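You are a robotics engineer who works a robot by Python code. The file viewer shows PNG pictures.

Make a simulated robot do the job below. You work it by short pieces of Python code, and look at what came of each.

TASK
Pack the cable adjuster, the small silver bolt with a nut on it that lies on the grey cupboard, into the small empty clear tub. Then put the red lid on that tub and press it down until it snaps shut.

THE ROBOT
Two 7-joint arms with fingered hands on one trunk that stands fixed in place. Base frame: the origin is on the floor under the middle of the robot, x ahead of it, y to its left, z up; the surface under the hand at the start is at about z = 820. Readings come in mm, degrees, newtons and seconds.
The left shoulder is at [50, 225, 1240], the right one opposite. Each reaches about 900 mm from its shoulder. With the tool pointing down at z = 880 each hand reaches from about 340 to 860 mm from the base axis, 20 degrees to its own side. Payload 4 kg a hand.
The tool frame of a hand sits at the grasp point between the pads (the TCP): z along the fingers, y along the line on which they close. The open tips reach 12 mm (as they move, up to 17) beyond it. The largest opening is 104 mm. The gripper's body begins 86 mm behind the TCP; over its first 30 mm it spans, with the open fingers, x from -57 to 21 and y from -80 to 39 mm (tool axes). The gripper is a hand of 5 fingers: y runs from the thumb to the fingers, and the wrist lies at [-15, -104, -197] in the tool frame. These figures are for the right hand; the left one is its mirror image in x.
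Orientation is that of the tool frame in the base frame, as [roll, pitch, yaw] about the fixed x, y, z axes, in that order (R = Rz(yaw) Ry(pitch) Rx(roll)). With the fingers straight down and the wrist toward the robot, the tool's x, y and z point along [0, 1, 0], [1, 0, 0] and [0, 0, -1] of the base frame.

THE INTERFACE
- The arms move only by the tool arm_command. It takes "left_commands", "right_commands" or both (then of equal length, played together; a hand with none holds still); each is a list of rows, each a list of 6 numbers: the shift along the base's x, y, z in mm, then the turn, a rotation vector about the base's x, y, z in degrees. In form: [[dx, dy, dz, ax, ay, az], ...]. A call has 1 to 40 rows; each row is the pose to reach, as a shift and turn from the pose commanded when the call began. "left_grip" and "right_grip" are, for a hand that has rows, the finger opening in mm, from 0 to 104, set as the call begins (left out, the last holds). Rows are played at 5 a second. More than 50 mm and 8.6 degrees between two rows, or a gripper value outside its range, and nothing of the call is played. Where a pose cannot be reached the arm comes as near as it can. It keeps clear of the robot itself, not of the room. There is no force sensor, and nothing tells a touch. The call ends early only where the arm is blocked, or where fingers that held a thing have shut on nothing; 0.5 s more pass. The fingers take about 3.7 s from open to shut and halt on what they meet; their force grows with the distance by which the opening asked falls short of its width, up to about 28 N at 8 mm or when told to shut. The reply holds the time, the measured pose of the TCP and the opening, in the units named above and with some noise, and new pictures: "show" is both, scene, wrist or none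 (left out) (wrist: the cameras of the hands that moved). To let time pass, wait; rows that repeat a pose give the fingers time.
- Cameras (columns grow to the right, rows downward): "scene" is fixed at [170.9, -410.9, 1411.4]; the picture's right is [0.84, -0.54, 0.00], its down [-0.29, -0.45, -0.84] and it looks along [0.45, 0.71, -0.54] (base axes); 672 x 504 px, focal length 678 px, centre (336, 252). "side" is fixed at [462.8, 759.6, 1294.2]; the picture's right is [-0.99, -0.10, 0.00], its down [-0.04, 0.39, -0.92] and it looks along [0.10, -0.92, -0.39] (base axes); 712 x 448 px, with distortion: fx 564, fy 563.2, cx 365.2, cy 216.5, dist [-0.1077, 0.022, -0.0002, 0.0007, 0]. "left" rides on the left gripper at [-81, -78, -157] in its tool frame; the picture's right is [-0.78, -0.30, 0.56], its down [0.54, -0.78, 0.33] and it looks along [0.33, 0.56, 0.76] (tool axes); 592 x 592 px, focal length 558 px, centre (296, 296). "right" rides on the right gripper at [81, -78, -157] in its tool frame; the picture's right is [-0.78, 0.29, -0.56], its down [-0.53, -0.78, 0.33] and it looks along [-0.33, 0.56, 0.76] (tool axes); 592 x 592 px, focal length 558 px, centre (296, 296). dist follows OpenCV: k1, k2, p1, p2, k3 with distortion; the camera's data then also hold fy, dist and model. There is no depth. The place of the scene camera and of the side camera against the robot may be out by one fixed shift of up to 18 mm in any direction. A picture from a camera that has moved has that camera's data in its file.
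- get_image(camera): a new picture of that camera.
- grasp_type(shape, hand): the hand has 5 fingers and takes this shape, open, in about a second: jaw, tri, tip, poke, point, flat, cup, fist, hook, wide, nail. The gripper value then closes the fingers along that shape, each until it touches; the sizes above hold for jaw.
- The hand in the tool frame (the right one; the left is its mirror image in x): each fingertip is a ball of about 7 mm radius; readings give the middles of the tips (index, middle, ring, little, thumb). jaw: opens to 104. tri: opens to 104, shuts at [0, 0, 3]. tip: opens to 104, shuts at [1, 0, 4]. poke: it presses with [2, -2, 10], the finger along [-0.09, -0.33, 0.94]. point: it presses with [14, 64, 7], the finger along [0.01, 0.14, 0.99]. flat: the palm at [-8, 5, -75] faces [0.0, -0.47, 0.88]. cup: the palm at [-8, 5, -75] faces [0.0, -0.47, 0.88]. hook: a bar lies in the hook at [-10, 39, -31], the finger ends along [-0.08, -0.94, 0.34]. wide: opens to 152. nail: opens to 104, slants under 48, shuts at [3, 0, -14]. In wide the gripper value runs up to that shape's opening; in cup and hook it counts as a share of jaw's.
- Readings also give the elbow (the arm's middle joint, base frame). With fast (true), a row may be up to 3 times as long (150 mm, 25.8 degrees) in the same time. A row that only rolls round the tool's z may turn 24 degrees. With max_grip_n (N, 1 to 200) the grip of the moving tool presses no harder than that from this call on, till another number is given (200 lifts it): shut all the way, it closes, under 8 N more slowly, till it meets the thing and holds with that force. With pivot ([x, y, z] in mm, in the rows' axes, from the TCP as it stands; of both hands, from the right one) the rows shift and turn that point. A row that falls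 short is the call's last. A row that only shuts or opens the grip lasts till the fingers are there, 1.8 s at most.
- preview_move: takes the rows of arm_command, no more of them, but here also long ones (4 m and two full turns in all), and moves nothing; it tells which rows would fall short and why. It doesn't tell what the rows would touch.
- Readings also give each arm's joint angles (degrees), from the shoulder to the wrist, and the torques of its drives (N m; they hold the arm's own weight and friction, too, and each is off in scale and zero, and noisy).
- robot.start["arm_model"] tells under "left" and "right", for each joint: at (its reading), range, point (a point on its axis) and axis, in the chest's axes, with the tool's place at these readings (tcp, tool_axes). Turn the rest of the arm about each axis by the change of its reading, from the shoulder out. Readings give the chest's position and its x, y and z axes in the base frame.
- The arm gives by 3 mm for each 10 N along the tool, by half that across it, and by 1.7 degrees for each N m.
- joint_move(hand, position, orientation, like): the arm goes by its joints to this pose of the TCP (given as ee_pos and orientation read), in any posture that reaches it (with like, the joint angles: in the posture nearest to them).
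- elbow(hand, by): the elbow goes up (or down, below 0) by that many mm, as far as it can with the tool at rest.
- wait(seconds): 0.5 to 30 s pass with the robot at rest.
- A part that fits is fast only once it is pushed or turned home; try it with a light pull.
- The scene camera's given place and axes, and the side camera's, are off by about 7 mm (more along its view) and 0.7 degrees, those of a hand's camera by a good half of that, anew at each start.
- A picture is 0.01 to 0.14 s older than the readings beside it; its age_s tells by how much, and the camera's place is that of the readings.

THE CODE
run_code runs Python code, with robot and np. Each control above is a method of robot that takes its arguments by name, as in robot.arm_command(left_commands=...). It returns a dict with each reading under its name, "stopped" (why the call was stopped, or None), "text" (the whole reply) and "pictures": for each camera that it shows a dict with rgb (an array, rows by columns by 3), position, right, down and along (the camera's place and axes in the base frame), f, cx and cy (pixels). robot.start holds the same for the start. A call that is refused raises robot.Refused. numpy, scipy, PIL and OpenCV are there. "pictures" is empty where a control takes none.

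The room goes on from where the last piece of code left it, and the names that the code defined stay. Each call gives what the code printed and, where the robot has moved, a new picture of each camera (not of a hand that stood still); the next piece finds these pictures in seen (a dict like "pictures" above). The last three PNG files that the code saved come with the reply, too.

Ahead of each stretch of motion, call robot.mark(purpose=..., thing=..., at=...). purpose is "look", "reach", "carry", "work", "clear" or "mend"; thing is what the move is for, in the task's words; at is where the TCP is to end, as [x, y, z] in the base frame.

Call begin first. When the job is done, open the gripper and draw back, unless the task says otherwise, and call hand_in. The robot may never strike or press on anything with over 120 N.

Request:
begin()

```text
The code runs in /workdir/runs/start0.
t: 0.0
left_ee_pos: [450.1, 317.6, 1177.0]
left_orientation: [-180.0, -0.1, 97.7]
left_gripper_width: 103.8
left_shape: jaw
left_fingertips: [[-6.1, 57.9, 3.1], [11.0, 59.5, 3.6], [28.3, 59.2, 0.1], [42.7, 56.8, -18.6], [-0.6, -59.2, 2.8]]
left_joint angles: [-15.0, 112.3, 31.7, 127.7, 84.7, -68.0, 60.7]
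left_joint torques: [9.14, 10.34, 6.86, -4.06, -0.69, 0.49, -0.02]
left_elbow: [103.9, 542.6, 1376.8]
right_ee_pos: [593.5, -170.6, 1121.3]
right_orientation: [-179.9, 0.0, 97.6]
right_gripper_width: 103.5
right_shape: jaw
right_fingertips: [[5.5, 58.6, 3.0], [-11.3, 58.6, 3.9], [-28.1, 58.6, 0.1], [-43.1, 57.3, -18.4], [0.2, -58.6, 1.7]]
right_joint angles: [65.7, 35.2, -42.8, 104.1, 48.7, -97.6, 38.2]
right_joint torques: [19.44, 2.39, 6.35, 1.79, -0.51, 0.63, -0.11]
right_elbow: [323.5, -415.8, 1133.8]
chest position: [0.2, -0.7, 1239.1]
chest axes: [[1.0, 0.0, 0.0], [0.0, 1.0, 0.0], [0.0, 0.0, 1.0]]
at 0 s; pictures: scene, right, left, side
```

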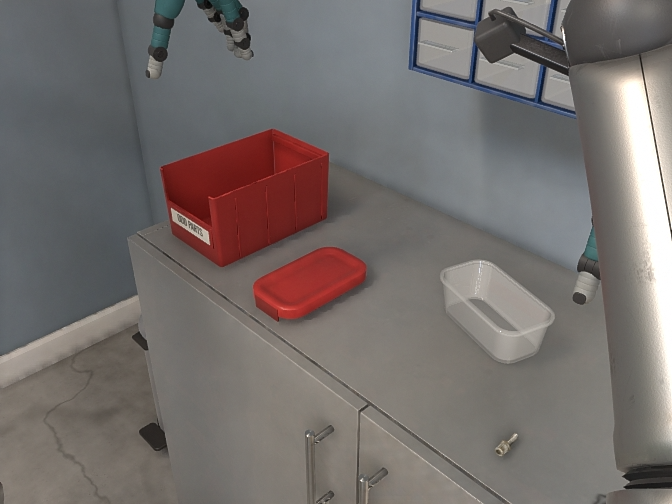

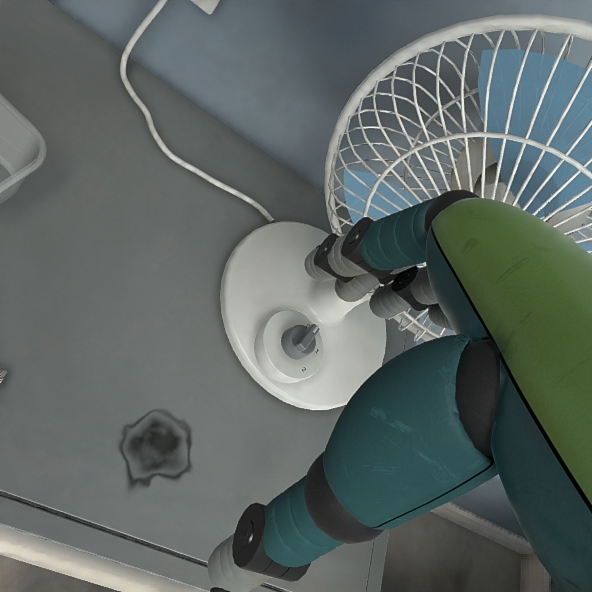

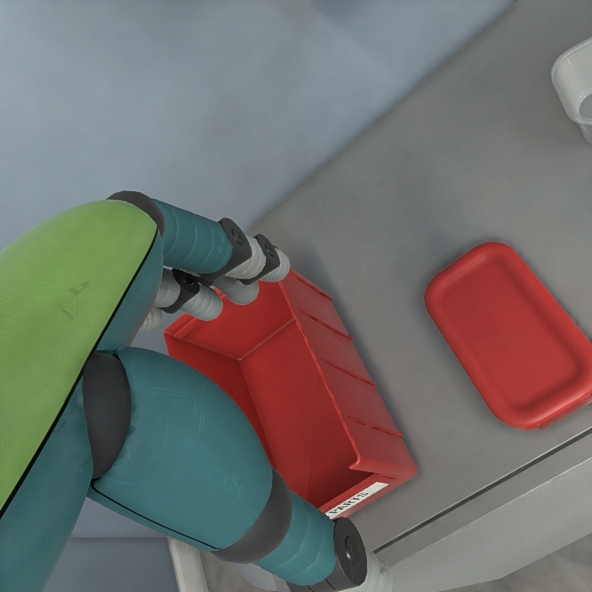

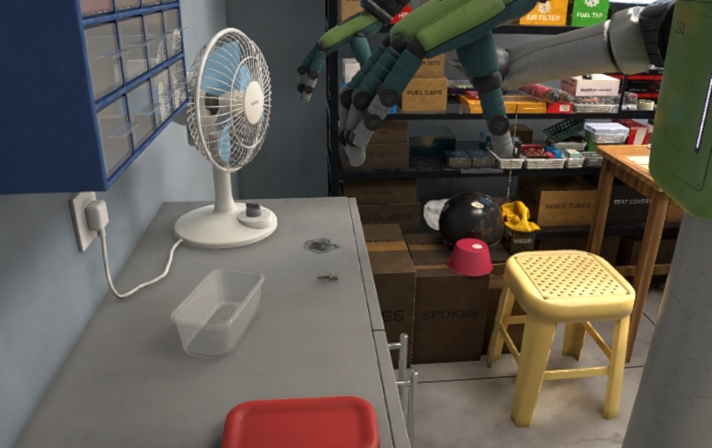

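```python
import numpy as np, cv2, json
from PIL import Image
S=robot.start
print(S.keys())
for k,p in S['pictures'].items():
    print(k,{a:(b if a!='rgb' else b.shape) for a,b in p.items()})
print(S['arm_model'])
print(S['text'])
import os; print(os.listdir('.'))
def crop(p,x0,y0,x1,y1,s,name):
    im=Image.fromarray(p['rgb'] if isinstance(p,dict) else p).crop((x0,y0,x1,y1)).resize(((x1-x0)*s,(y1-y0)*s),Image.BICUBIC); im.save(name)
P=S['pictures']
crop(P['scene'],420,240,580,380,6,'a.png')
crop(P['scene'],235,230,385,340,6,'b.png')
crop(P['scene'],480,420,540,470,14,'c.png')
```

```text
dict_keys(['stopped', 'text', 't', 'left_ee_pos', 'left_orientation', 'left_gripper_width', 'left_shape', 'left_fingertips', 'left_joint angles', 'left_joint torques', 'left_elbow', 'right_ee_pos', 'right_orientation', 'right_gripper_width', 'right_shape', 'right_fingertips', 'right_joint angles', 'right_joint torques', 'right_elbow', 'chest position', 'chest axes', 'pictures', 'arm_model'])
scene {'position': array([ 170.9, -410.9, 1411.4]), 'right': array([ 0.8439, -0.5364,  0.    ]), 'down': array([-0.2892, -0.4549, -0.8423]), 'along': array([ 0.4518,  0.7108, -0.539 ]), 'f': 677.6, 'cx': 336.0, 'cy': 252.0, 'age_s': 0.077, 'rgb': (504, 672, 3)}
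right {'position': array([ 504.9, -100.9, 1278.4]), 'right': array([ 0.3973, -0.7304,  0.5555]), 'down': array([-0.6997, -0.6329, -0.3314]), 'along': array([ 0.5936, -0.2571, -0.7626]), 'f': 557.5, 'cx': 296.0, 'cy': 296.0, 'age_s': 0.054, 'rgb': (592, 592, 3)}
left {'position': array([ 383.2,  226.9, 1332.8]), 'right': array([-0.1911, -0.8091, -0.5557]), 'down': array([-0.8405,  0.4273, -0.3332]), 'along': array([ 0.507 ,  0.4035, -0.7617]), 'f': 557.5, 'cx': 296.0, 'cy': 296.0, 'age_s': 0.043, 'rgb': (592, 592, 3)}
side {'position': array([ 462.8,  759.6, 1294.2]), 'right': array([-0.9947, -0.1032,  0.    ]), 'down': array([-0.0404,  0.3893, -0.9202]), 'along': array([ 0.095 , -0.9153, -0.3914]), 'f': 564.0, 'cx': 365.2, 'cy': 216.5, 'fy': 563.2, 'dist': array([-0.1077,  0.022 , -0.0002,  0.0007,  0.    ]), 'model': 'radial', 'age_s': 0.085, 'rgb': (448, 712, 3)}
{'left': {'at': [-14.96, 112.33, 31.72, 127.65, 84.66, -68.0, 60.72], 'range': [[-66.0, 170.0], [-23.0, 147.0], [-147.0, 147.0], [2.0, 144.0], [-164.0, 164.0], [-115.0, 115.0], [-172.0, 172.0]], 'point': [[50.0, 155.0, 0.0], [50.0, 225.0, 0.0], [60.3, 322.1, 38.5], [103.3, 544.8, 133.5], [189.3, 480.6, 139.6], [344.1, 318.3, 133.8], [377.0, 322.7, 89.8]], 'axis': [[0.0, -1.0, 0.0], [0.9661, 0.0, -0.2581], [-0.098, -0.925, -0.3671], [0.3049, 0.3232, -0.8959], [-0.6902, 0.7232, 0.026], [-0.6251, -0.5776, -0.525], [-0.5966, -0.0802, 0.7985]], 'slides': [False, False, False, False, False, False, False], 'tcp': [449.7, 317.4, -63.5], 'tool_axes': [[-0.1334, 0.9911, -0.0001], [0.9911, 0.1334, 0.0002], [0.0002, -0.0001, -1.0]]}, 'right': {'at': [65.68, 35.21, -42.83, 104.11, 48.7, -97.56, 38.24], 'range': [[-66.0, 170.0], [-23.0, 147.0], [-147.0, 147.0], [2.0, 144.0], [-164.0, 164.0], [-115.0, 115.0], [-172.0, 172.0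]], 'point': [[50.0, -155.0, 0.0], [50.0, -225.0, 0.0], [128.2, -285.5, -35.3], [323.8, -415.7, -107.6], [389.8, -352.4, -51.1], [492.5, -200.0, 77.6], [525.3, -195.6, 33.7]], 'axis': [[0.0, -1.0, 0.0], [-0.4118, 0.0, -0.9113], [0.7446, -0.5765, -0.3365], [-0.1053, -0.5992, 0.7936], [0.4577, 0.6793, 0.5736], [0.5938, -0.7138, 0.3715], [0.5958, 0.0797, -0.7992]], 'slides': [False, False, False, False, False, False, False], 'tcp': [593.9, -171.2, -119.7], 'tool_axes': [[-0.1316, 0.9913, 0.0007], [0.9913, 0.1316, -0.0009], [-0.001, 0.0006, -1.0]]}}
t: 0.0
left_ee_pos: [450.1, 317.6, 1177.0]
left_orientation: [-180.0, -0.1, 97.7]
left_gripper_width: 103.8
left_shape: jaw
left_fingertips: [[-6.1, 57.9, 3.1], [11.0, 59.5, 3.6], [28.3, 59.2, 0.1], [42.7, 56.8, -18.6], [-0.6, -59.2, 2.8]]
left_joint angles: [-15.0, 112.3, 31.7, 127.7, 84.7, -68.0, 60.7]
left_joint torques: [9.14, 10.34, 6.86, -4.06, -0.69, 0.49, -0.02]
left_elbow: [103.9, 542.6, 1376.8]
right_ee_pos: [593.5, -170.6, 1121.3]
right_orientation: [-179.9, 0.0, 97.6]
right_gripper_width: 103.5
right_shape: jaw
right_fingertips: [[5.5, 58.6, 3.0], [-11.3, 58.6, 3.9], [-28.1, 58.6, 0.1], [-43.1, 57.3, -18.4], [0.2, -58.6, 1.7]]
right_joint angles: [65.7, 35.2, -42.8, 104.1, 48.7, -97.6, 38.2]
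right_joint torques: [19.44, 2.39, 6.35, 1.79, -0.51, 0.63, -0.11]
right_elbow: [323.5, -415.8, 1133.8]
chest position: [0.2, -0.7, 1239.1]
chest axes: [[1.0, 0.0, 0.0], [0.0, 1.0, 0.0], [0.0, 0.0, 1.0]]
['now.json', '.link', '.new', '.mark', '.shown', 'printed.txt', 'pics']
at 0 s; pictures: a.png, b.png, c.png
```

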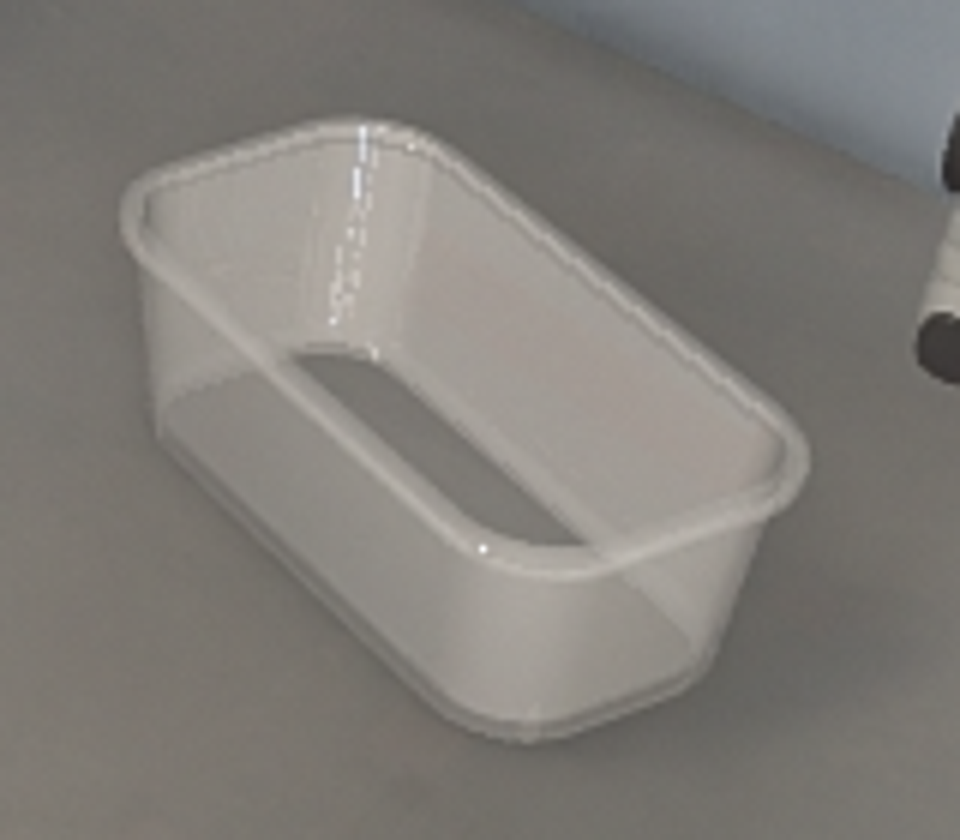

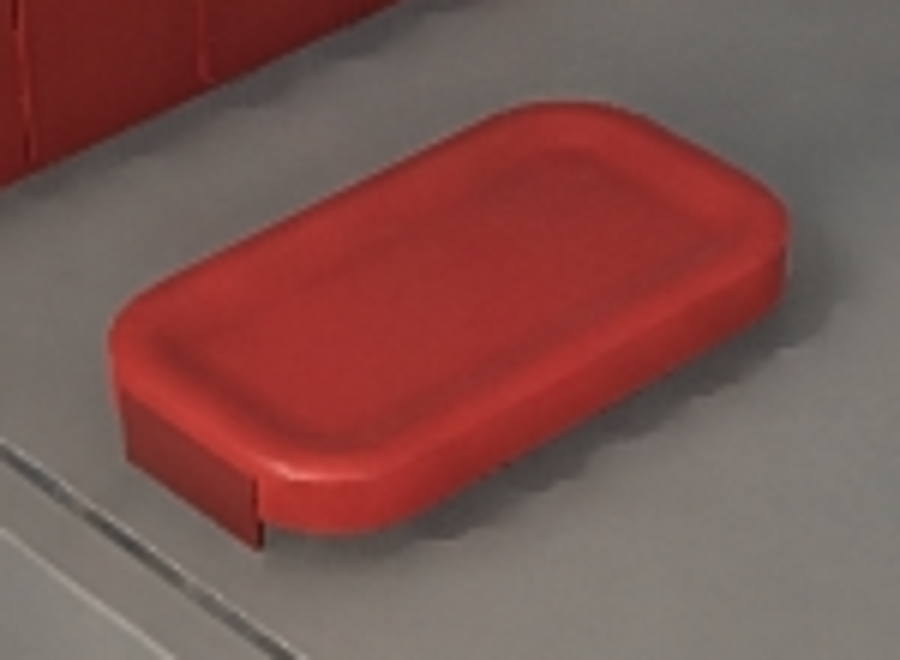

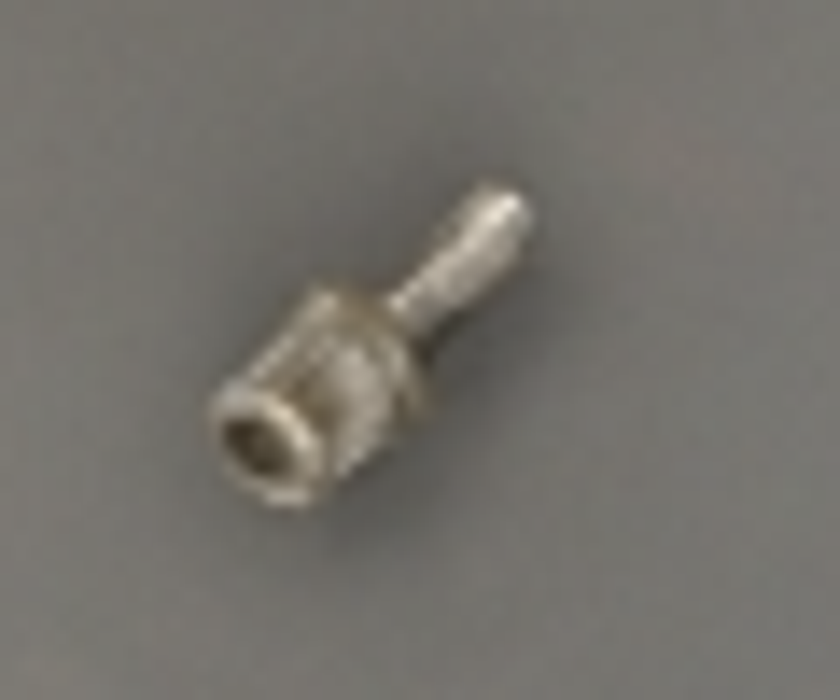

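```python
def avg(cam,n=8):
    ps=[robot.get_image(camera=cam)['pictures'][cam] for i in range(n)]
    p=dict(ps[0]); p['rgb']=np.clip(np.mean([q['rgb'].astype(float) for q in ps],0)+.5,0,255).astype(np.uint8)
    for k in ['position','right','down','along']:
        p[k]=np.mean([q[k] for q in ps],0)
    return p
A0={c:avg(c) for c in ['scene','side','left','right']}
for c in A0: print(c,A0[c]['position'],A0[c]['along'])
crop(A0['side'],150,240,400,448,4,'a.png')
crop(A0['left'],400,220,592,450,4,'b.png')
crop(A0['side'],305,262,350,292,18,'c.png')
```

```text
scene [ 170.9 -410.9 1411.4] [ 0.4518  0.7108 -0.539 ]
side [ 462.8  759.6 1294.2] [ 0.095  -0.9153 -0.3914]
left [ 383.2  226.9 1332.8] [ 0.507   0.4035 -0.7617]
right [ 504.9 -100.9 1278.4] [ 0.5936 -0.2571 -0.7626]
at 0 s; pictures: a.png, b.png, c.png
```

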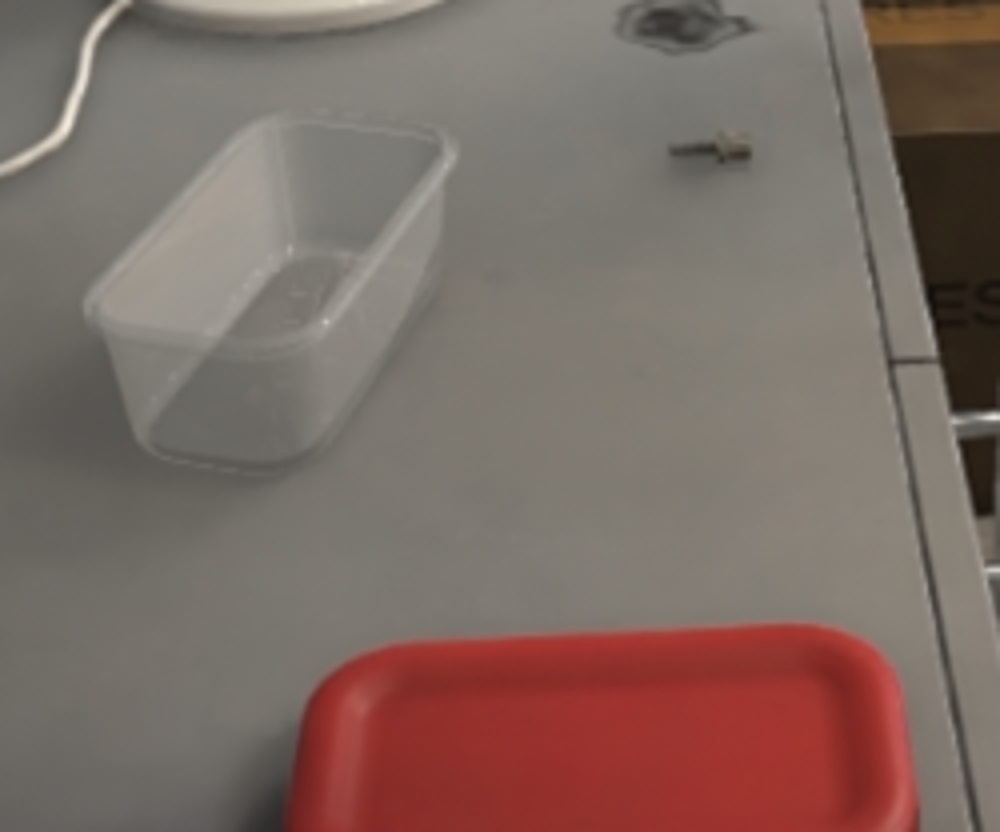

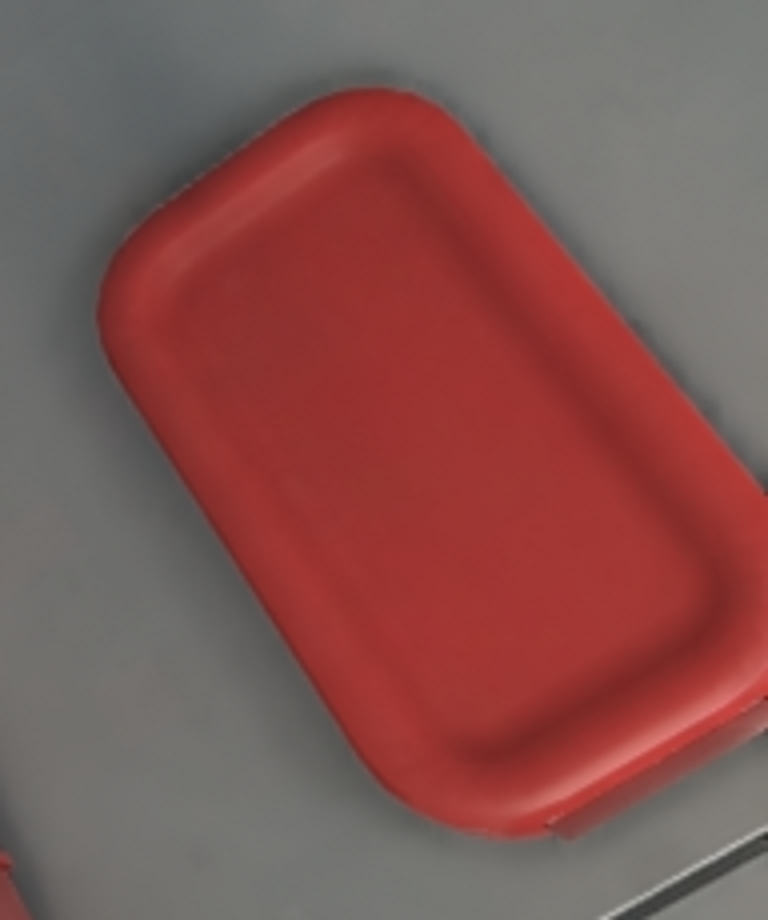

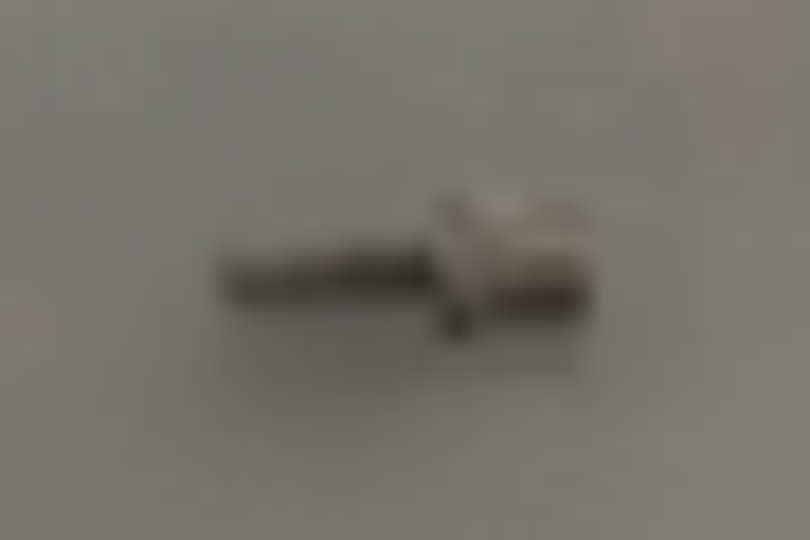

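```python
from scipy.spatial.transform import Rotation as Rot
from scipy.optimize import least_squares
def Rc(p): 
    M=np.array([p['right'],p['down'],p['along']],float)
    u,s,vt=np.linalg.svd(M); return u@vt
def Kc(p): return np.array([[p['f'],0,p['cx']],[0,p.get('fy',p['f']),p['cy']],[0,0,1.]])
def ray(p,uv):
    uv=np.array(uv,float).reshape(-1,1,2)
    n=cv2.undistortPoints(uv,Kc(p),np.array(p.get('dist',np.zeros(5)),float)).reshape(-1,2)
    d=np.c_[n,np.ones(len(n))]@Rc(p)
    return d/np.linalg.norm(d,axis=1)[:,None]
def proj(p,X):
    X=np.array(X,float).reshape(-1,3)
    c=(X-p['position'])@Rc(p).T
    x=c[:,0]/c[:,2]; y=c[:,1]/c[:,2]
    if 'dist' in p:
        k1,k2,p1,p2,k3=p['dist']; r2=x*x+y*y; g=1+k1*r2+k2*r2**2+k3*r2**3
        x,y=x*g+2*p1*x*y+p2*(r2+2*x*x), y*g+p1*(r2+2*y*y)+2*p2*x*y
    return np.c_[p['f']*x+p['cx'],p.get('fy',p['f'])*y+p['cy']]
def onz(p,uv,z):
    d=ray(p,uv); t=(z-p['position'][2])/d[:,2]
    return p['position']+d*t[:,None]
def tri(*obs):
    A=np.zeros((3,3));b=np.zeros(3);L=[]
    for p,uv in obs:
        d=ray(p,uv)[0];M=np.eye(3)-np.outer(d,d);A+=M;b+=M@p['position'];L.append((M,p['position']))
    X=np.linalg.solve(A,b)
    return X.round(1),[round(float(np.linalg.norm(M@(X-o))),1) for M,o in L]
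np.set_printoptions(suppress=True,precision=2,linewidth=150)
sc,sd,L0,R0=A0['scene'],A0['side'],A0['left'],A0['right']
print('bolt tip',tri((sc,(480+510/14,420+205/14)),(sd,(305+222/18,262+275/18))))
print('bolt head',tri((sc,(480+258/14,420+445/14)),(sd,(305+592/18,262+260/18))))
print('stain',tri((R0,(157,444)),(sd,(318,245.5))))
for z in (820,825):
    print(onz(sc,[(480+510/14,420+205/14),(480+258/14,420+445/14)],z),onz(sd,[(305+222/18,262+275/18),(305+592/18,262+260/18)],z),onz(R0,[(6,372)],z))
crop(R0,0,60,120,240,5,'a.png')
crop(L0,500,10,592,170,5,'b.png')
crop(R0,0,340,220,592,4,'c.png')
```

```text
bolt tip (array([630.6, -69. , 823.5]), [0.2, 0.2])
bolt head (array([596.2, -76.1, 823.2]), [0.3, 0.3])
stain (array([ 653.9, -215.9,  810.6]), [2.9, 2.9])
[[633.01 -67.07 820.  ]
 [598.18 -74.31 820.  ]] [[632.06 -75.36 820.  ]
 [597.38 -82.04 820.  ]] [[626.75 -85.61 820.  ]]
[[629.11 -69.97 825.  ]
 [594.56 -77.16 825.  ]] [[630.27 -66.56 825.  ]
 [595.96 -73.16 825.  ]] [[625.42 -85.77 825.  ]]
at 0 s; pictures: a.png, b.png, c.png
```

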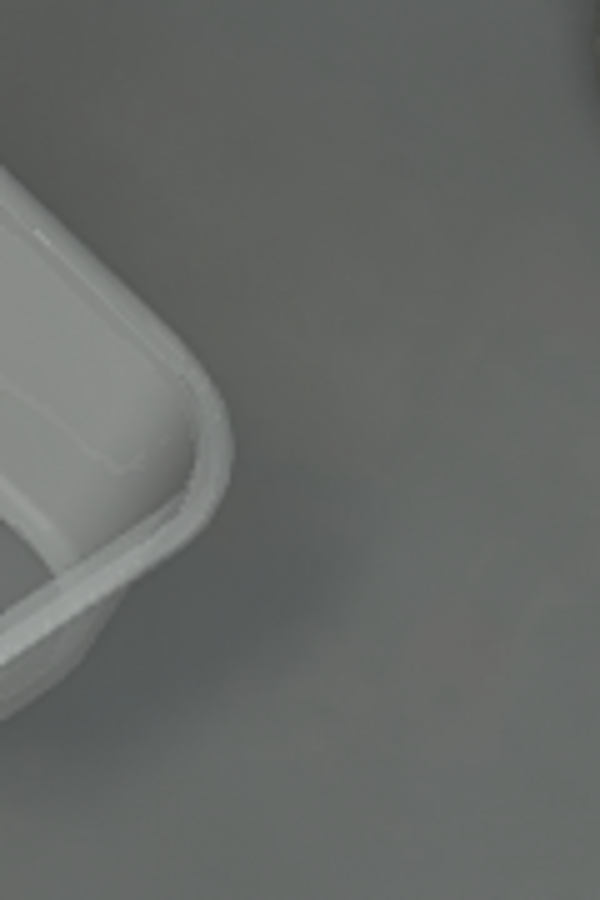

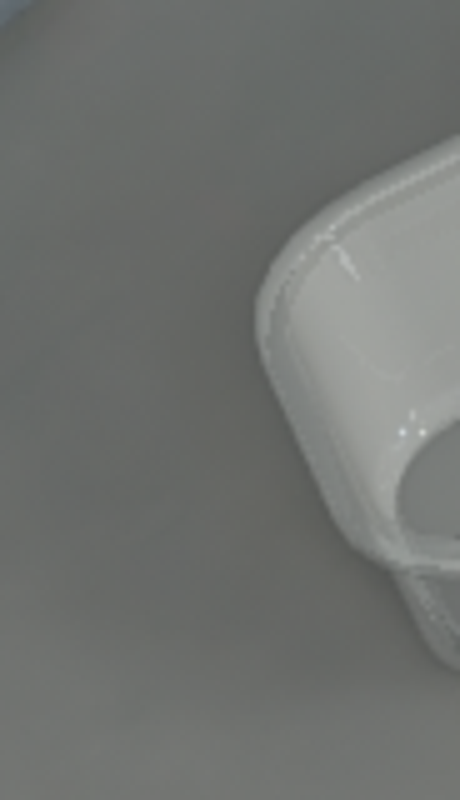

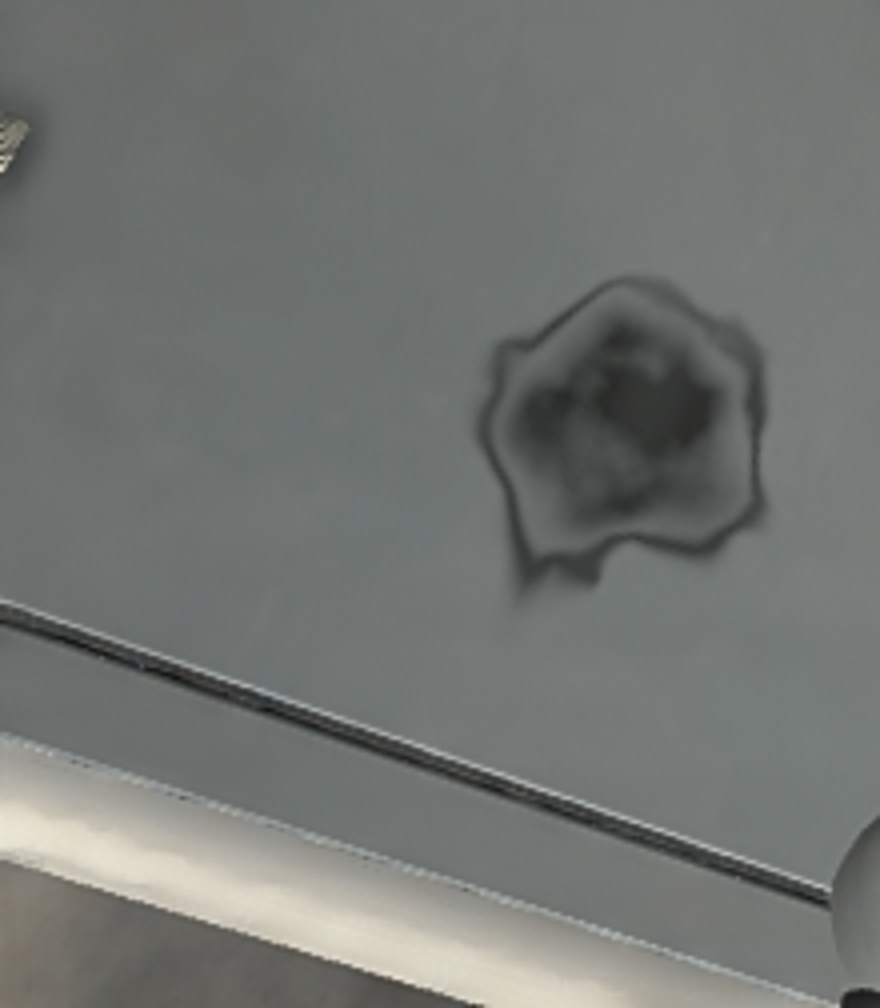

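```python
def rr_sd(P2,cx,cy,ang,L,W,r):
    a=np.radians(ang); d=P2[:,:2]-[cx,cy]
    u=d@[np.cos(a),np.sin(a)]; v=d@[-np.sin(a),np.cos(a)]
    q=np.c_[np.abs(u)-(L/2-r),np.abs(v)-(W/2-r)]
    return np.linalg.norm(np.maximum(q,0),axis=1)+np.minimum(q.max(1),0)-r
def rr_pts(cx,cy,ang,L,W,r,z,n=10,m=8):
    pts=[]
    cs=[(1,1,0),(-1,1,90),(-1,-1,180),(1,-1,270)]
    arcs=[[(sx*(L/2-r)+r*np.cos(np.radians(a0+t)),sy*(W/2-r)+r*np.sin(np.radians(a0+t))) for t in np.linspace(0,90,n)] for sx,sy,a0 in cs]
    for i in range(4):
        pts+=arcs[i]; a=np.array(arcs[i][-1]); b=np.array(arcs[(i+1)%4][0])
        pts+=[tuple(a+(b-a)*t) for t in np.linspace(0,1,m+2)[1:-1]]
    pts=np.array(pts);a=np.radians(ang)
    return np.c_[cx+pts[:,0]*np.cos(a)-pts[:,1]*np.sin(a),cy+pts[:,0]*np.sin(a)+pts[:,1]*np.cos(a),np.full(len(pts),z)]
def cp(pts,x0,y0,s): return np.array(pts,float)/s+[x0,y0]
tub_sc=cp([(120,215),(135,180),(200,155),(290,125),(360,115),(420,132),(520,200),(640,295),(760,390),(800,430),(810,465),(790,505),(700,540),(620,570),(550,582),(490,570),(400,495),(280,385),(170,287),(130,250)],420,240,6)
tub_sd=cp([(84,305),(100,280),(170,205),(240,133),(275,115),(350,119),(420,123),(450,135),(459,152),(440,185),(390,255),(335,325),(300,349),(255,356),(180,345),(110,332)],150,240,4)
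tub_R=cp([(0,165),(100,262),(190,350),(225,405),(235,460),(220,515),(180,553),(100,602),(0,667)],0,60,5)
tub_L=cp([(460,132),(380,172),(310,215),(270,265),(254,315),(265,370),(300,445),(340,525),(380,560),(455,573)],500,10,5)
def f(x):
    return np.r_[rr_sd(onz(sc,tub_sc,x[6]),*x[:6]),rr_sd(onz(sd,tub_sd,x[6]),*x[:6])]
r=least_squares(f,[720,70,80,140,85,18,875]);print(r.x,np.std(r.fun)); T0=r.x
for z in (865,870,875,880,885):
    for nm,p,uv in (('sc',sc,tub_sc),('sd',sd,tub_sd)):
        r=least_squares(lambda x:rr_sd(onz(p,uv,z),*x),T0[:6]);print(z,nm,r.x,np.std(r.fun).round(2))
    for nm,p,uv in (('R',R0,tub_R),('L',L0,tub_L)):
        r=least_squares(lambda x:rr_sd(onz(p,uv,z),*x,*T0[3:6]),T0[:3]);print(z,nm,r.x,np.std(r.fun).round(2))
lid_L=cp([(97,315),(115,255),(170,200),(250,148),(320,100),(380,87),(440,105),(520,197),(640,338),(760,485),(740,700),(640,765),(530,830),(470,833),(400,802),(350,742),(260,600),(170,455),(110,365)],400,220,4)
lid_sc=cp([(107,350),(130,305),(250,240),(400,165),(510,108),(570,98),(640,115),(720,160),(780,200),(790,235),(750,280),(600,360),(400,465),(330,485),(260,470),(130,392)],235,230,6)
for z in (830,835,840,845):
    for nm,p,uv in (('sc',sc,lid_sc),('L',L0,lid_L)):
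        r=least_squares(lambda x:rr_sd(onz(p,uv,z),*x),[590,240,10,145,90,20]);print(z,nm,r.x,np.std(r.fun).round(2))
```

```text
[741.14  91.84  84.15 162.88  91.79  24.86 875.95] 1.3692227441046734
865 sc [753.21 102.12  83.48 169.42  94.47  27.2 ] 0.87
865 sd [747.9   74.49  84.68 163.34  93.68  24.27] 0.84
865 R [742.32  81.02  83.92] 0.32
865 L [746.25  78.19  83.56] 0.58
870 sc [747.88  97.43  83.48 167.87  93.61  26.96] 0.87
870 sd [744.58  82.47  84.68 161.44  92.58  23.99] 0.83
870 R [739.03  79.82  83.91] 0.28
870 L [742.14  78.81  83.71] 0.4
875 sc [742.56  92.73  83.48 166.32  92.74  26.71] 0.86
875 sd [741.26  90.45  84.68 159.54  91.49  23.71] 0.82
875 R [735.75  78.62  83.91] 0.24
875 L [738.05  79.42  83.91] 0.26
880 sc [737.23  88.04  83.48 164.77  91.88  26.46] 0.85
880 sd [737.93  98.43  84.68 157.64  90.4   23.42] 0.81
880 R [732.46  77.42  83.91] 0.2
880 L [733.99  80.03  84.16] 0.24
885 sc [731.9   83.34  83.48 163.22  91.01  26.21] 0.84
885 sd [734.61 106.41  84.68 155.73  89.31  23.14] 0.8
885 R [729.18  76.22  83.91] 0.16
885 L [729.96  80.65  84.45] 0.35
830 sc [589.61 318.13  11.3  174.74  99.46  29.58] 0.88
830 L [640.88 131.59  20.19 138.19 447.4    0.78] 18.94
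835 sc [ 585.11  311.49    8.74  168.33   96.33 -178.79] 2.98
835 L [527.45  -4.86  -9.23 139.39 716.99 -20.11] 20.72
840 sc [582.41 305.59  11.3  171.74  97.75  29.07] 0.86
840 L [ 897.29 -736.66   17.22  137.08 2249.86    2.34] 18.61
845 sc [578.81 299.32  11.3  170.24  96.9   28.82] 0.86
845 L [ 648.35   59.27   17.22  135.69  580.91 -165.44] 18.42
at 0 s; pictures: none, as the robot has not moved
```

```python
for z in (830,835,840,845):
    for nm,p,uv in (('sc',sc,lid_sc),('L',L0,lid_L)):
        r=least_squares(lambda x:rr_sd(onz(p,uv,z),*x),[585,300,11,170,97,28]);print(z,nm,r.x,np.std(r.fun).round(2))
def top(p,z,x0,x1,y0,y1,s):
    xs=x1-(np.arange(int((x1-x0)*s))+.5)/s; ys=y1-(np.arange(int((y1-y0)*s))+.5)/s
    X,Y=np.meshgrid(xs,ys,indexing='ij')
    W=np.c_[X.ravel(),Y.ravel(),np.full(X.size,z)]
    uv=proj(p,W)-0.5
    uv[(W-p['position'])@p['along']<0]=-10
    return cv2.remap(p['rgb'],uv[:,0].reshape(X.shape).astype('f4'),uv[:,1].reshape(X.shape).astype('f4'),cv2.INTER_CUBIC)
def grid(im,x0,x1,y0,y1,s,st=100):
    im=im.copy()
    for x in range(int(np.ceil(x0/st))*st,x1,st):
        cv2.line(im,(0,int((x1-x)*s)),(im.shape[1],int((x1-x)*s)),(255,255,0),1);cv2.putText(im,str(x),(2,int((x1-x)*s)-2),0,.4,(255,255,0))
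    for y in range(int(np.ceil(y0/st))*st,y1,st):
        cv2.line(im,(int((y1-y)*s),0),(int((y1-y)*s),im.shape[0]),(255,255,0),1);cv2.putText(im,str(y),(int((y1-y)*s)+2,12),0,.4,(255,255,0))
    return im
b=(400,1000,-500,650,1)
Image.fromarray(grid(top(sc,818,*b),*b)).save('a.png')
Image.fromarray(grid(top(sd,818,*b),*b)).save('b.png')
Image.fromarray(grid(np.maximum(top(L0,820,*b),top(R0,820,*b)),*b)).save('c.png')
```

```text
830 sc [589.61 318.13  11.3  174.74  99.46  29.58] 0.88
830 L [580.08 291.26  11.39 172.82  99.94  27.75] 0.43
835 sc [586.01 311.86  11.3  173.24  98.61  29.33] 0.87
835 L [578.13 290.62  11.39 171.1   98.94  27.47] 0.42
840 sc [582.41 305.59  11.3  171.74  97.75  29.07] 0.86
840 L [576.17 289.98  11.39 169.38  97.95  27.2 ] 0.42
845 sc [578.81 299.32  11.3  170.24  96.9   28.82] 0.86
845 L [574.21 289.34  11.39 167.66  96.95  26.92] 0.42
at 0 s; pictures: a.png, b.png, c.png
```

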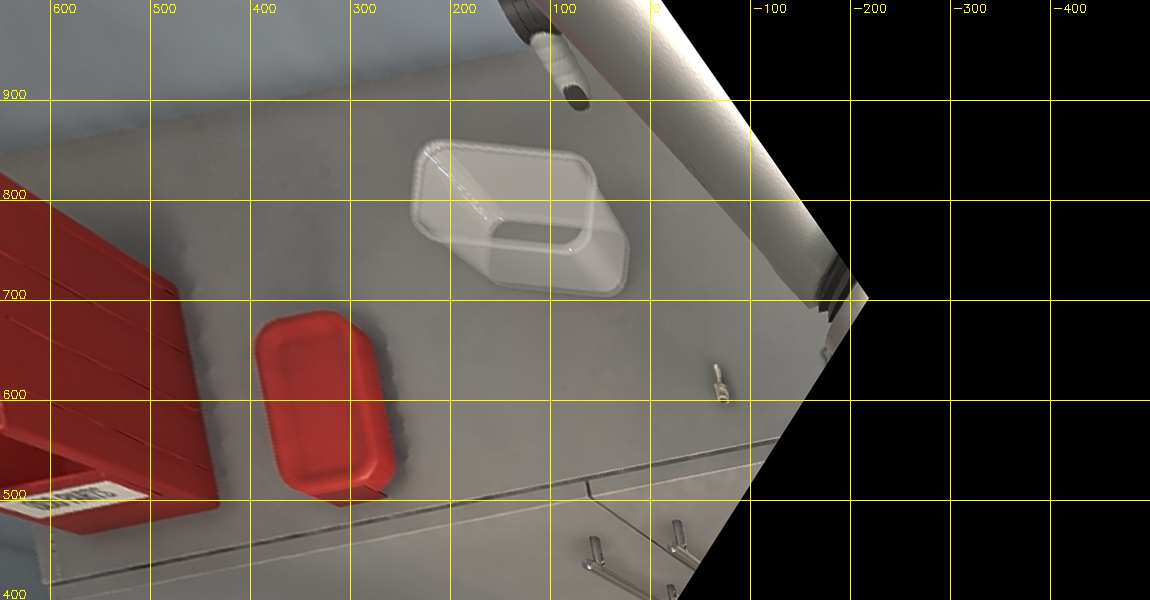

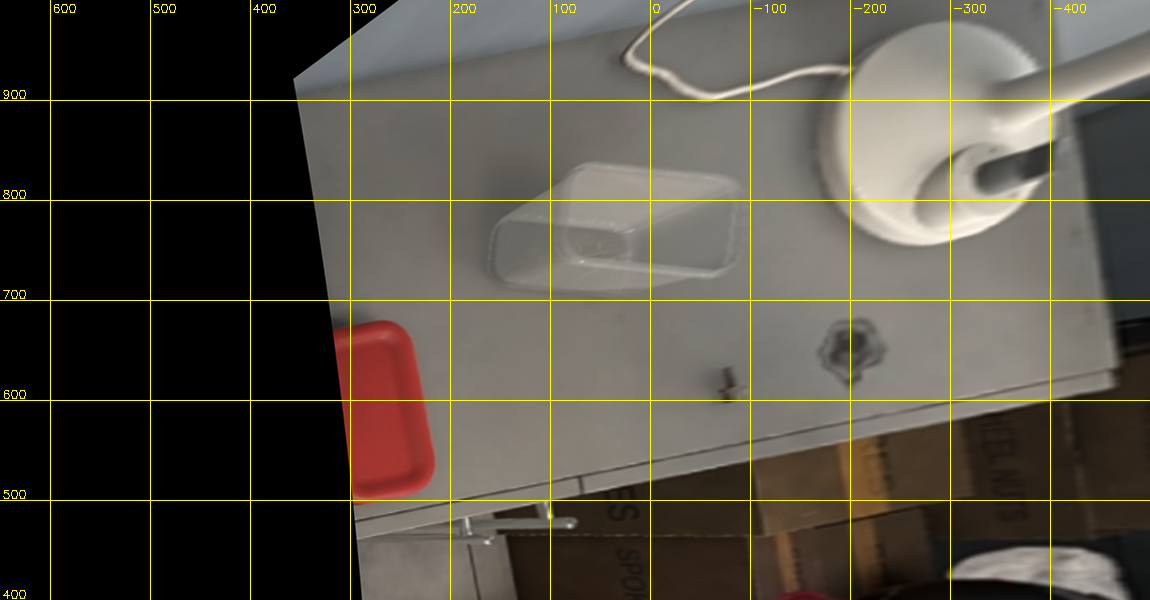

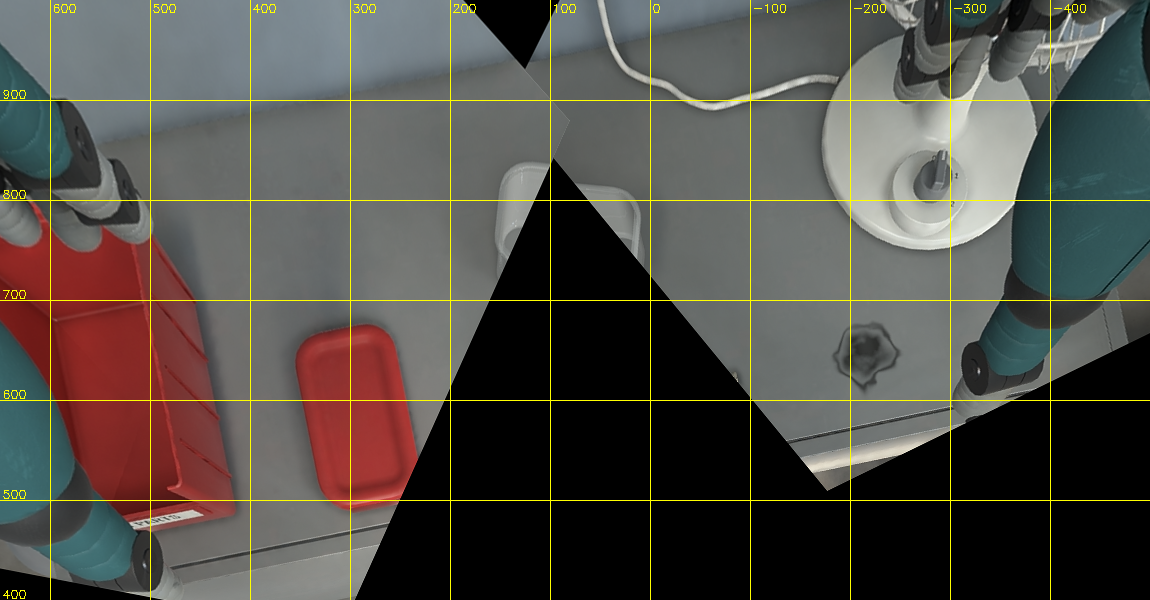

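```python
print('cab corner',tri((sc,(410,69)),(sd,(106,190))))
print('bin corner top',tri((sc,(209,198)),(L0,(350,467))),tri((sc,(328,153)),(L0,(281,268))),'bottom',tri((sc,(222,267)),(L0,(417,473))))
print('fan hub',tri((sd,(254,103)),(R0,(497,225))))
def Rdown(th):
    a=np.radians(th); y=np.array([np.cos(a),np.sin(a),0]); z=np.array([0,0,-1.]); return Rot.from_matrix(np.c_[np.cross(y,z),y,z])
def Rread(r,h): return Rot.from_euler('xyz',r[h+'_orientation'],degrees=True)
CMD={h:[np.array(S[h+'_ee_pos'],float),Rread(S,h)] for h in ('left','right')}
CMD['right'][1]=Rdown(7.6);CMD['left'][1]=Rdown(7.7)
def rows_of(h,poses):
    p0,R0_=CMD[h]
    return [list(map(float,np.r_[np.array(p)-p0,(R*R0_.inv()).as_rotvec(degrees=True)])) for p,R in poses]
def path(h,pts,R1=None,n=None,step=35,dang=7,ease=True,rot_span=(0,1)):
    # Bezier through control points, eased
    p0,R0_=CMD[h]; R1=R0_ if R1 is None else R1
    C=np.array([p0]+[np.array(p,float) for p in pts])
    from math import comb
    t=np.linspace(0,1,400);k=len(C)-1
    B=sum(comb(k,i)*(t**i*(1-t)**(k-i))[:,None]*C[i] for i in range(k+1))
    s=np.r_[0,np.cumsum(np.linalg.norm(np.diff(B,axis=0),axis=1))]+t*1e-6
    rv=(R1*R0_.inv()).as_rotvec()
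    if n is None: n=int(max(2,np.ceil(max(s[-1]/step,np.degrees(np.linalg.norm(rv))/dang/(rot_span[1]-rot_span[0]))*(1.2 if ease else 1))))
    out=[]
    for i in range(1,n+1):
        u=i/n
        if ease: u=0.6*u+0.4*(3*u*u-2*u**3)
        p=np.array([np.interp(u*s[-1],s,B[:,j]) for j in range(3)])
        w=np.clip((u-rot_span[0])/(rot_span[1]-rot_span[0]),0,1)
        out.append((p,Rot.from_rotvec(rv*w)*R0_))
    return out
LOG=[]
def rep(r,h):
    print('t',r['t'],'stopped',r['stopped'],'| pos',r[h+'_ee_pos'],'cmd',CMD[h][0].round(1),'ori',r[h+'_orientation'],'w',r[h+'_gripper_width'])
    print(' tips',r[h+'_fingertips']);print(' q',r[h+'_joint angles'],'tau',r[h+'_joint torques'],'elbow',r[h+'_elbow'])
def go(h,poses,grip=None,**kw):
    a={h+'_commands':rows_of(h,poses)}
    if grip is not None: a[h+'_grip']=grip
    r=robot.arm_command(**a,**kw); LOG.append(r)
    CMD[h]=[np.array(poses[-1][0],float),poses[-1][1]]
    rep(r,h)
    if r['stopped']: print(r['text'])
    return r
ps=path('right',[(608,-95,1040),(610,-85,900)],Rdown(101.6),dang=8)
print(len(ps));print(robot.preview_move(right_commands=rows_of('right',ps+[((610,-85,812),Rdown(101.6)),((610,-85,920),Rdown(101.6)),((720,79,920),Rdown(84)),((720,79,820),Rdown(84))]))['text'])
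ps=path('left',[(575,290,1050),(575,290,900)],Rdown(-78.6),dang=8)
print(len(ps));print(robot.preview_move(left_commands=rows_of('left',ps+[((575,290,835),Rdown(-78.6)),((575,290,930),Rdown(-78.6)),((734,79,930),Rdown(-6)),((734,79,870),Rdown(-6))]))['text'])
```

```text
cab corner (array([ 749.7,  311.3, 1119.8]), [1.5, 1.5])
bin corner top (array([479.7, 416.7, 950.7]), [0.4, 0.4]) (array([681.3, 434. , 958.7]), [11.7, 11.7]) bottom (array([484.9, 410.7, 832.3]), [1.1, 1.1])
fan hub (array([ 780.9, -250.8, 1091.6]), [11.0, 11.0])
15
right hand would fall short: row 18, 19 (row 18: joint 4 at its end (1 is at the shoulder); short by 54.0 mm and 4.0 degrees; no clear posture reaches the last pose from here)
right fingertips at the last pose, as now bent (base frame): [[720.0, 137.0, 816.0], [738.0, 136.0, 815.0], [754.0, 134.0, 819.0], [769.0, 131.0, 838.0], [714.0, 20.0, 817.0]]
13
left hand would fall short: row 12, 13, 14, 15, 16, 17 (row 12: joint 1, 5 at its end (1 is at the shoulder); short by 21.0 mm and 6.0 degrees; another posture of the arm reaches the last pose)
left fingertips at the last pose, as now bent (base frame): [[791.0, 67.0, 867.0], [793.0, 83.0, 866.0], [796.0, 100.0, 870.0], [795.0, 116.0, 889.0], [675.0, 85.0, 868.0]]
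at 0 s; pictures: scene, side
```

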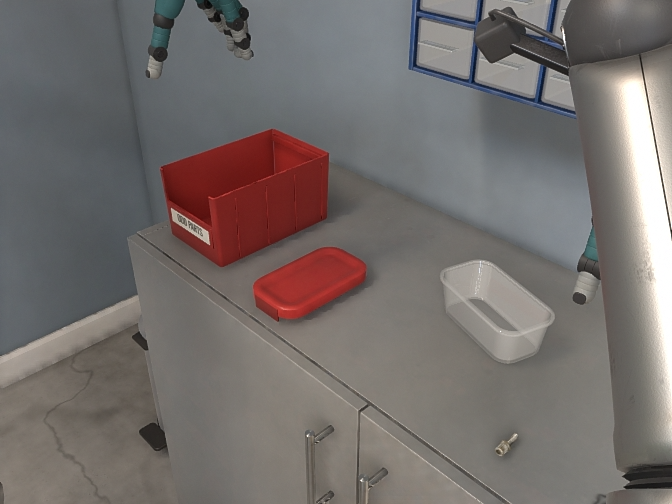

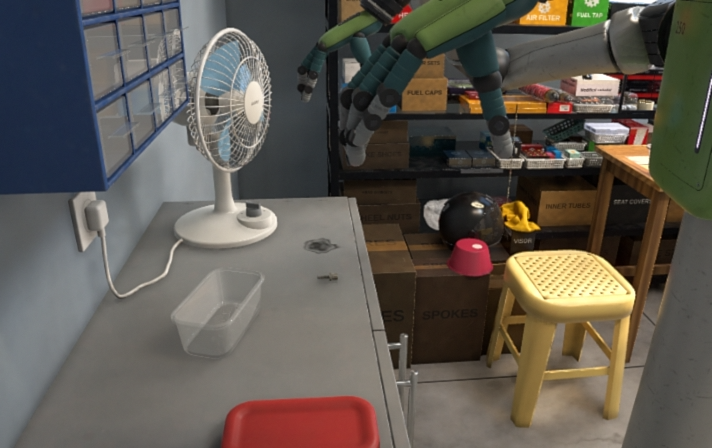

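```python
AM=S['arm_model']; CH=np.array([0,0,1240.])
def fk(h,q,full=False):
    m=AM[h]; R=Rot.identity(); t=np.zeros(3); pts=[];axs=[]
    for i in range(7):
        p=np.array(m['point'][i]);a=np.array(m['axis'][i]);a=a/np.linalg.norm(a)
        pts.append(R.apply(p)+t+CH);axs.append(R.apply(a))
        Ri=Rot.from_rotvec(a*np.radians(q[i]-m['at'][i])); ti=p-Ri.apply(p)
        t=R.apply(ti)+t; R=R*Ri
    P_=R.apply(m['tcp'])+t+CH; RR=R*Rot.from_matrix(np.array(m['tool_axes']).T)
    return (P_,RR,np.array(pts),np.array(axs)) if full else (P_,RR)
def ik(h,p,R,q0,w=0.02):
    rg=np.array(AM[h]['range'])
    def f(q):
        P_,RR=fk(h,q); return np.r_[P_-p,3*(RR*R.inv()).as_rotvec(degrees=True),w*(q-q0)]
    r=least_squares(f,np.clip(q0,rg[:,0]+1,rg[:,1]-1),bounds=(rg[:,0],rg[:,1]))
    return r.x,np.linalg.norm(r.fun[:6])
for q0 in ([-15,112,32,128,85,-68,61],[30,60,0,90,60,-60,0],[60,35,-40,100,50,-90,38],[40,20,-20,80,50,-90,38]):
    q=np.array(q0,float)
    for p,th in (((575,290,930),-78.6),((575,290,835),-78.6),((734,79,930),-6),((734,79,870),-6)):
        q,e=ik('left',np.array(p,float),Rdown(th),q);print(p,q.round(0),round(e,1),fk('left',q,True)[2][3].round(0))
    print()
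q=np.array(AM['right']['at'])
for p,R in (((610,-85,900),Rdown(101.6)),((610,-85,812),Rdown(101.6)),((730,60,920),Rot.from_euler('y',-20,degrees=True)*Rdown(75)),((730,60,820),Rot.from_euler('y',-20,degrees=True)*Rdown(75)),((730,70,820),Rot.from_euler('y',-20,degrees=True)*Rdown(60))):
    q,e=ik('right',np.array(p,float),R,q);print(p,q.round(0),round(e,1),fk('right',q,True)[2][[3,5]].round(0).tolist())
```

```text
(575, 290, 930) [-66. 137.  30.  82. 164. -41. -91.] 13.9 [ 296.  457. 1331.]
(575, 290, 835) [-66. 143.  20.  91. 164. -20. -90.] 63.6 [ 317.  431. 1338.]
(734, 79, 930) [-66. 147.  33.  92. 164.   8. -25.] 137.6 [ 330.  406. 1347.]
(734, 79, 870) [-66. 147.  30.  95. 164.  11. -24.] 166.9 [ 330.  407. 1346.]

(575, 290, 930) [ 42.  38. -22.  77.  79. -92. -63.] 0.0 [ 252.  433. 1042.]
(575, 290, 835) [ 37.  35. -24.  69.  77. -84. -73.] 0.0 [ 239.  417. 1016.]
(734, 79, 930) [ 53.   3. -29.  62.  13. -73.  19.] 0.0 [ 339.  231. 1041.]
(734, 79, 870) [ 49.   2. -29.  56.  12. -65.  19.] 0.0 [ 327.  227. 1026.]

(575, 290, 930) [ 43.  40. -27.  77.  83. -89. -63.] 0.0 [ 251.  443. 1053.]
(575, 290, 835) [ 38.  37. -28.  69.  80. -82. -72.] 0.0 [ 240.  426. 1025.]
(734, 79, 930) [ 53.   4. -32.  62.  16. -73.  21.] 0.0 [ 341.  240. 1046.]
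(734, 79, 870) [ 50.   4. -33.  56.  15. -65.  21.] 0.0 [ 330.  236. 1030.]

(575, 290, 930) [ 40.  34. -16.  77.  74. -96. -64.] 0.0 [ 255.  414. 1027.]
(575, 290, 835) [ 35.  31. -17.  69.  71. -88. -74.] 0.0 [ 240.  400. 1003.]
(734, 79, 930) [ 51.  -0. -23.  62.   9. -74.  15.] 0.0 [ 334.  215. 1035.]
(734, 79, 870) [ 48.  -1. -24.  56.   8. -66.  15.] 0.0 [ 323.  213. 1020.]

(610, -85, 900) [ 55.  15. -40.  58.  76. -91. -75.] 0.0 [[339.0, -302.0, 1057.0], [646.0, -184.0, 1097.0]]
(610, -85, 812) [ 52.  12. -41.  47.  75. -83. -85.] 0.0 [[331.0, -282.0, 1039.0], [646.0, -184.0, 1009.0]]
(730, 60, 920) [ 60.  -2. -41.  46.  55. -56. -57.] 0.0 [[360.0, -199.0, 1077.0], [651.0, -45.0, 1101.0]]
(730, 60, 820) [ 58.  -8. -38.  26.  60. -44. -74.] 0.0 [[351.0, -165.0, 1070.0], [651.0, -45.0, 1001.0]]
(730, 70, 820) [ 52.  -7. -38.  37.  45. -38. -48.] 0.0 [[332.0, -172.0, 1038.0], [626.0, -28.0, 992.0]]
at 0 s; pictures: none, as the robot has not moved
```

```python
robot.mark(purpose='reach',thing='cable adjuster',at=[612,-85,880])
r=robot.grasp_type(shape='nail',hand='right');rep(r,'right')
ps=path('right',[(605,-95,1040),(612,-85,880)],Rdown(101.6),dang=8)
r=go('right',ps,grip=26)
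```

```text
t 0.9 stopped None | pos [593.4, -170.6, 1121.3] cmd [ 593.5 -170.6 1121.3] ori [180.0, 0.0, 97.5] w 103.2
 tips [[1.6, 58.4, 2.8], [-9.5, -3.2, -43.0], [-24.9, -7.8, -50.3], [-35.7, -9.4, -55.5], [0.2, -58.6, 1.7]]
 q [65.7, 35.2, -42.8, 104.1, 48.7, -97.6, 38.3] tau [19.69, 2.55, 6.84, 1.56, -0.47, 0.63, -0.16] elbow [323.5, -415.8, 1133.8]
t 4.3 stopped None | pos [612.5, -86.1, 880.7] cmd [612. -85. 880.] ori [179.7, 0.0, -168.7] w 27.1
 tips [[3.0, 20.8, -13.9], [-8.8, -3.4, -46.7], [-24.5, -6.1, -56.3], [-35.7, -8.1, -62.4], [1.7, -21.3, -15.8]]
 q [58.0, 17.4, -50.3, 55.3, 85.2, -84.1, -76.6] tau [21.78, 1.38, 5.13, 4.63, 0.67, 0.19, -0.08] elbow [342.4, -316.6, 1074.3]
at 4 s; pictures: scene, right, side
```

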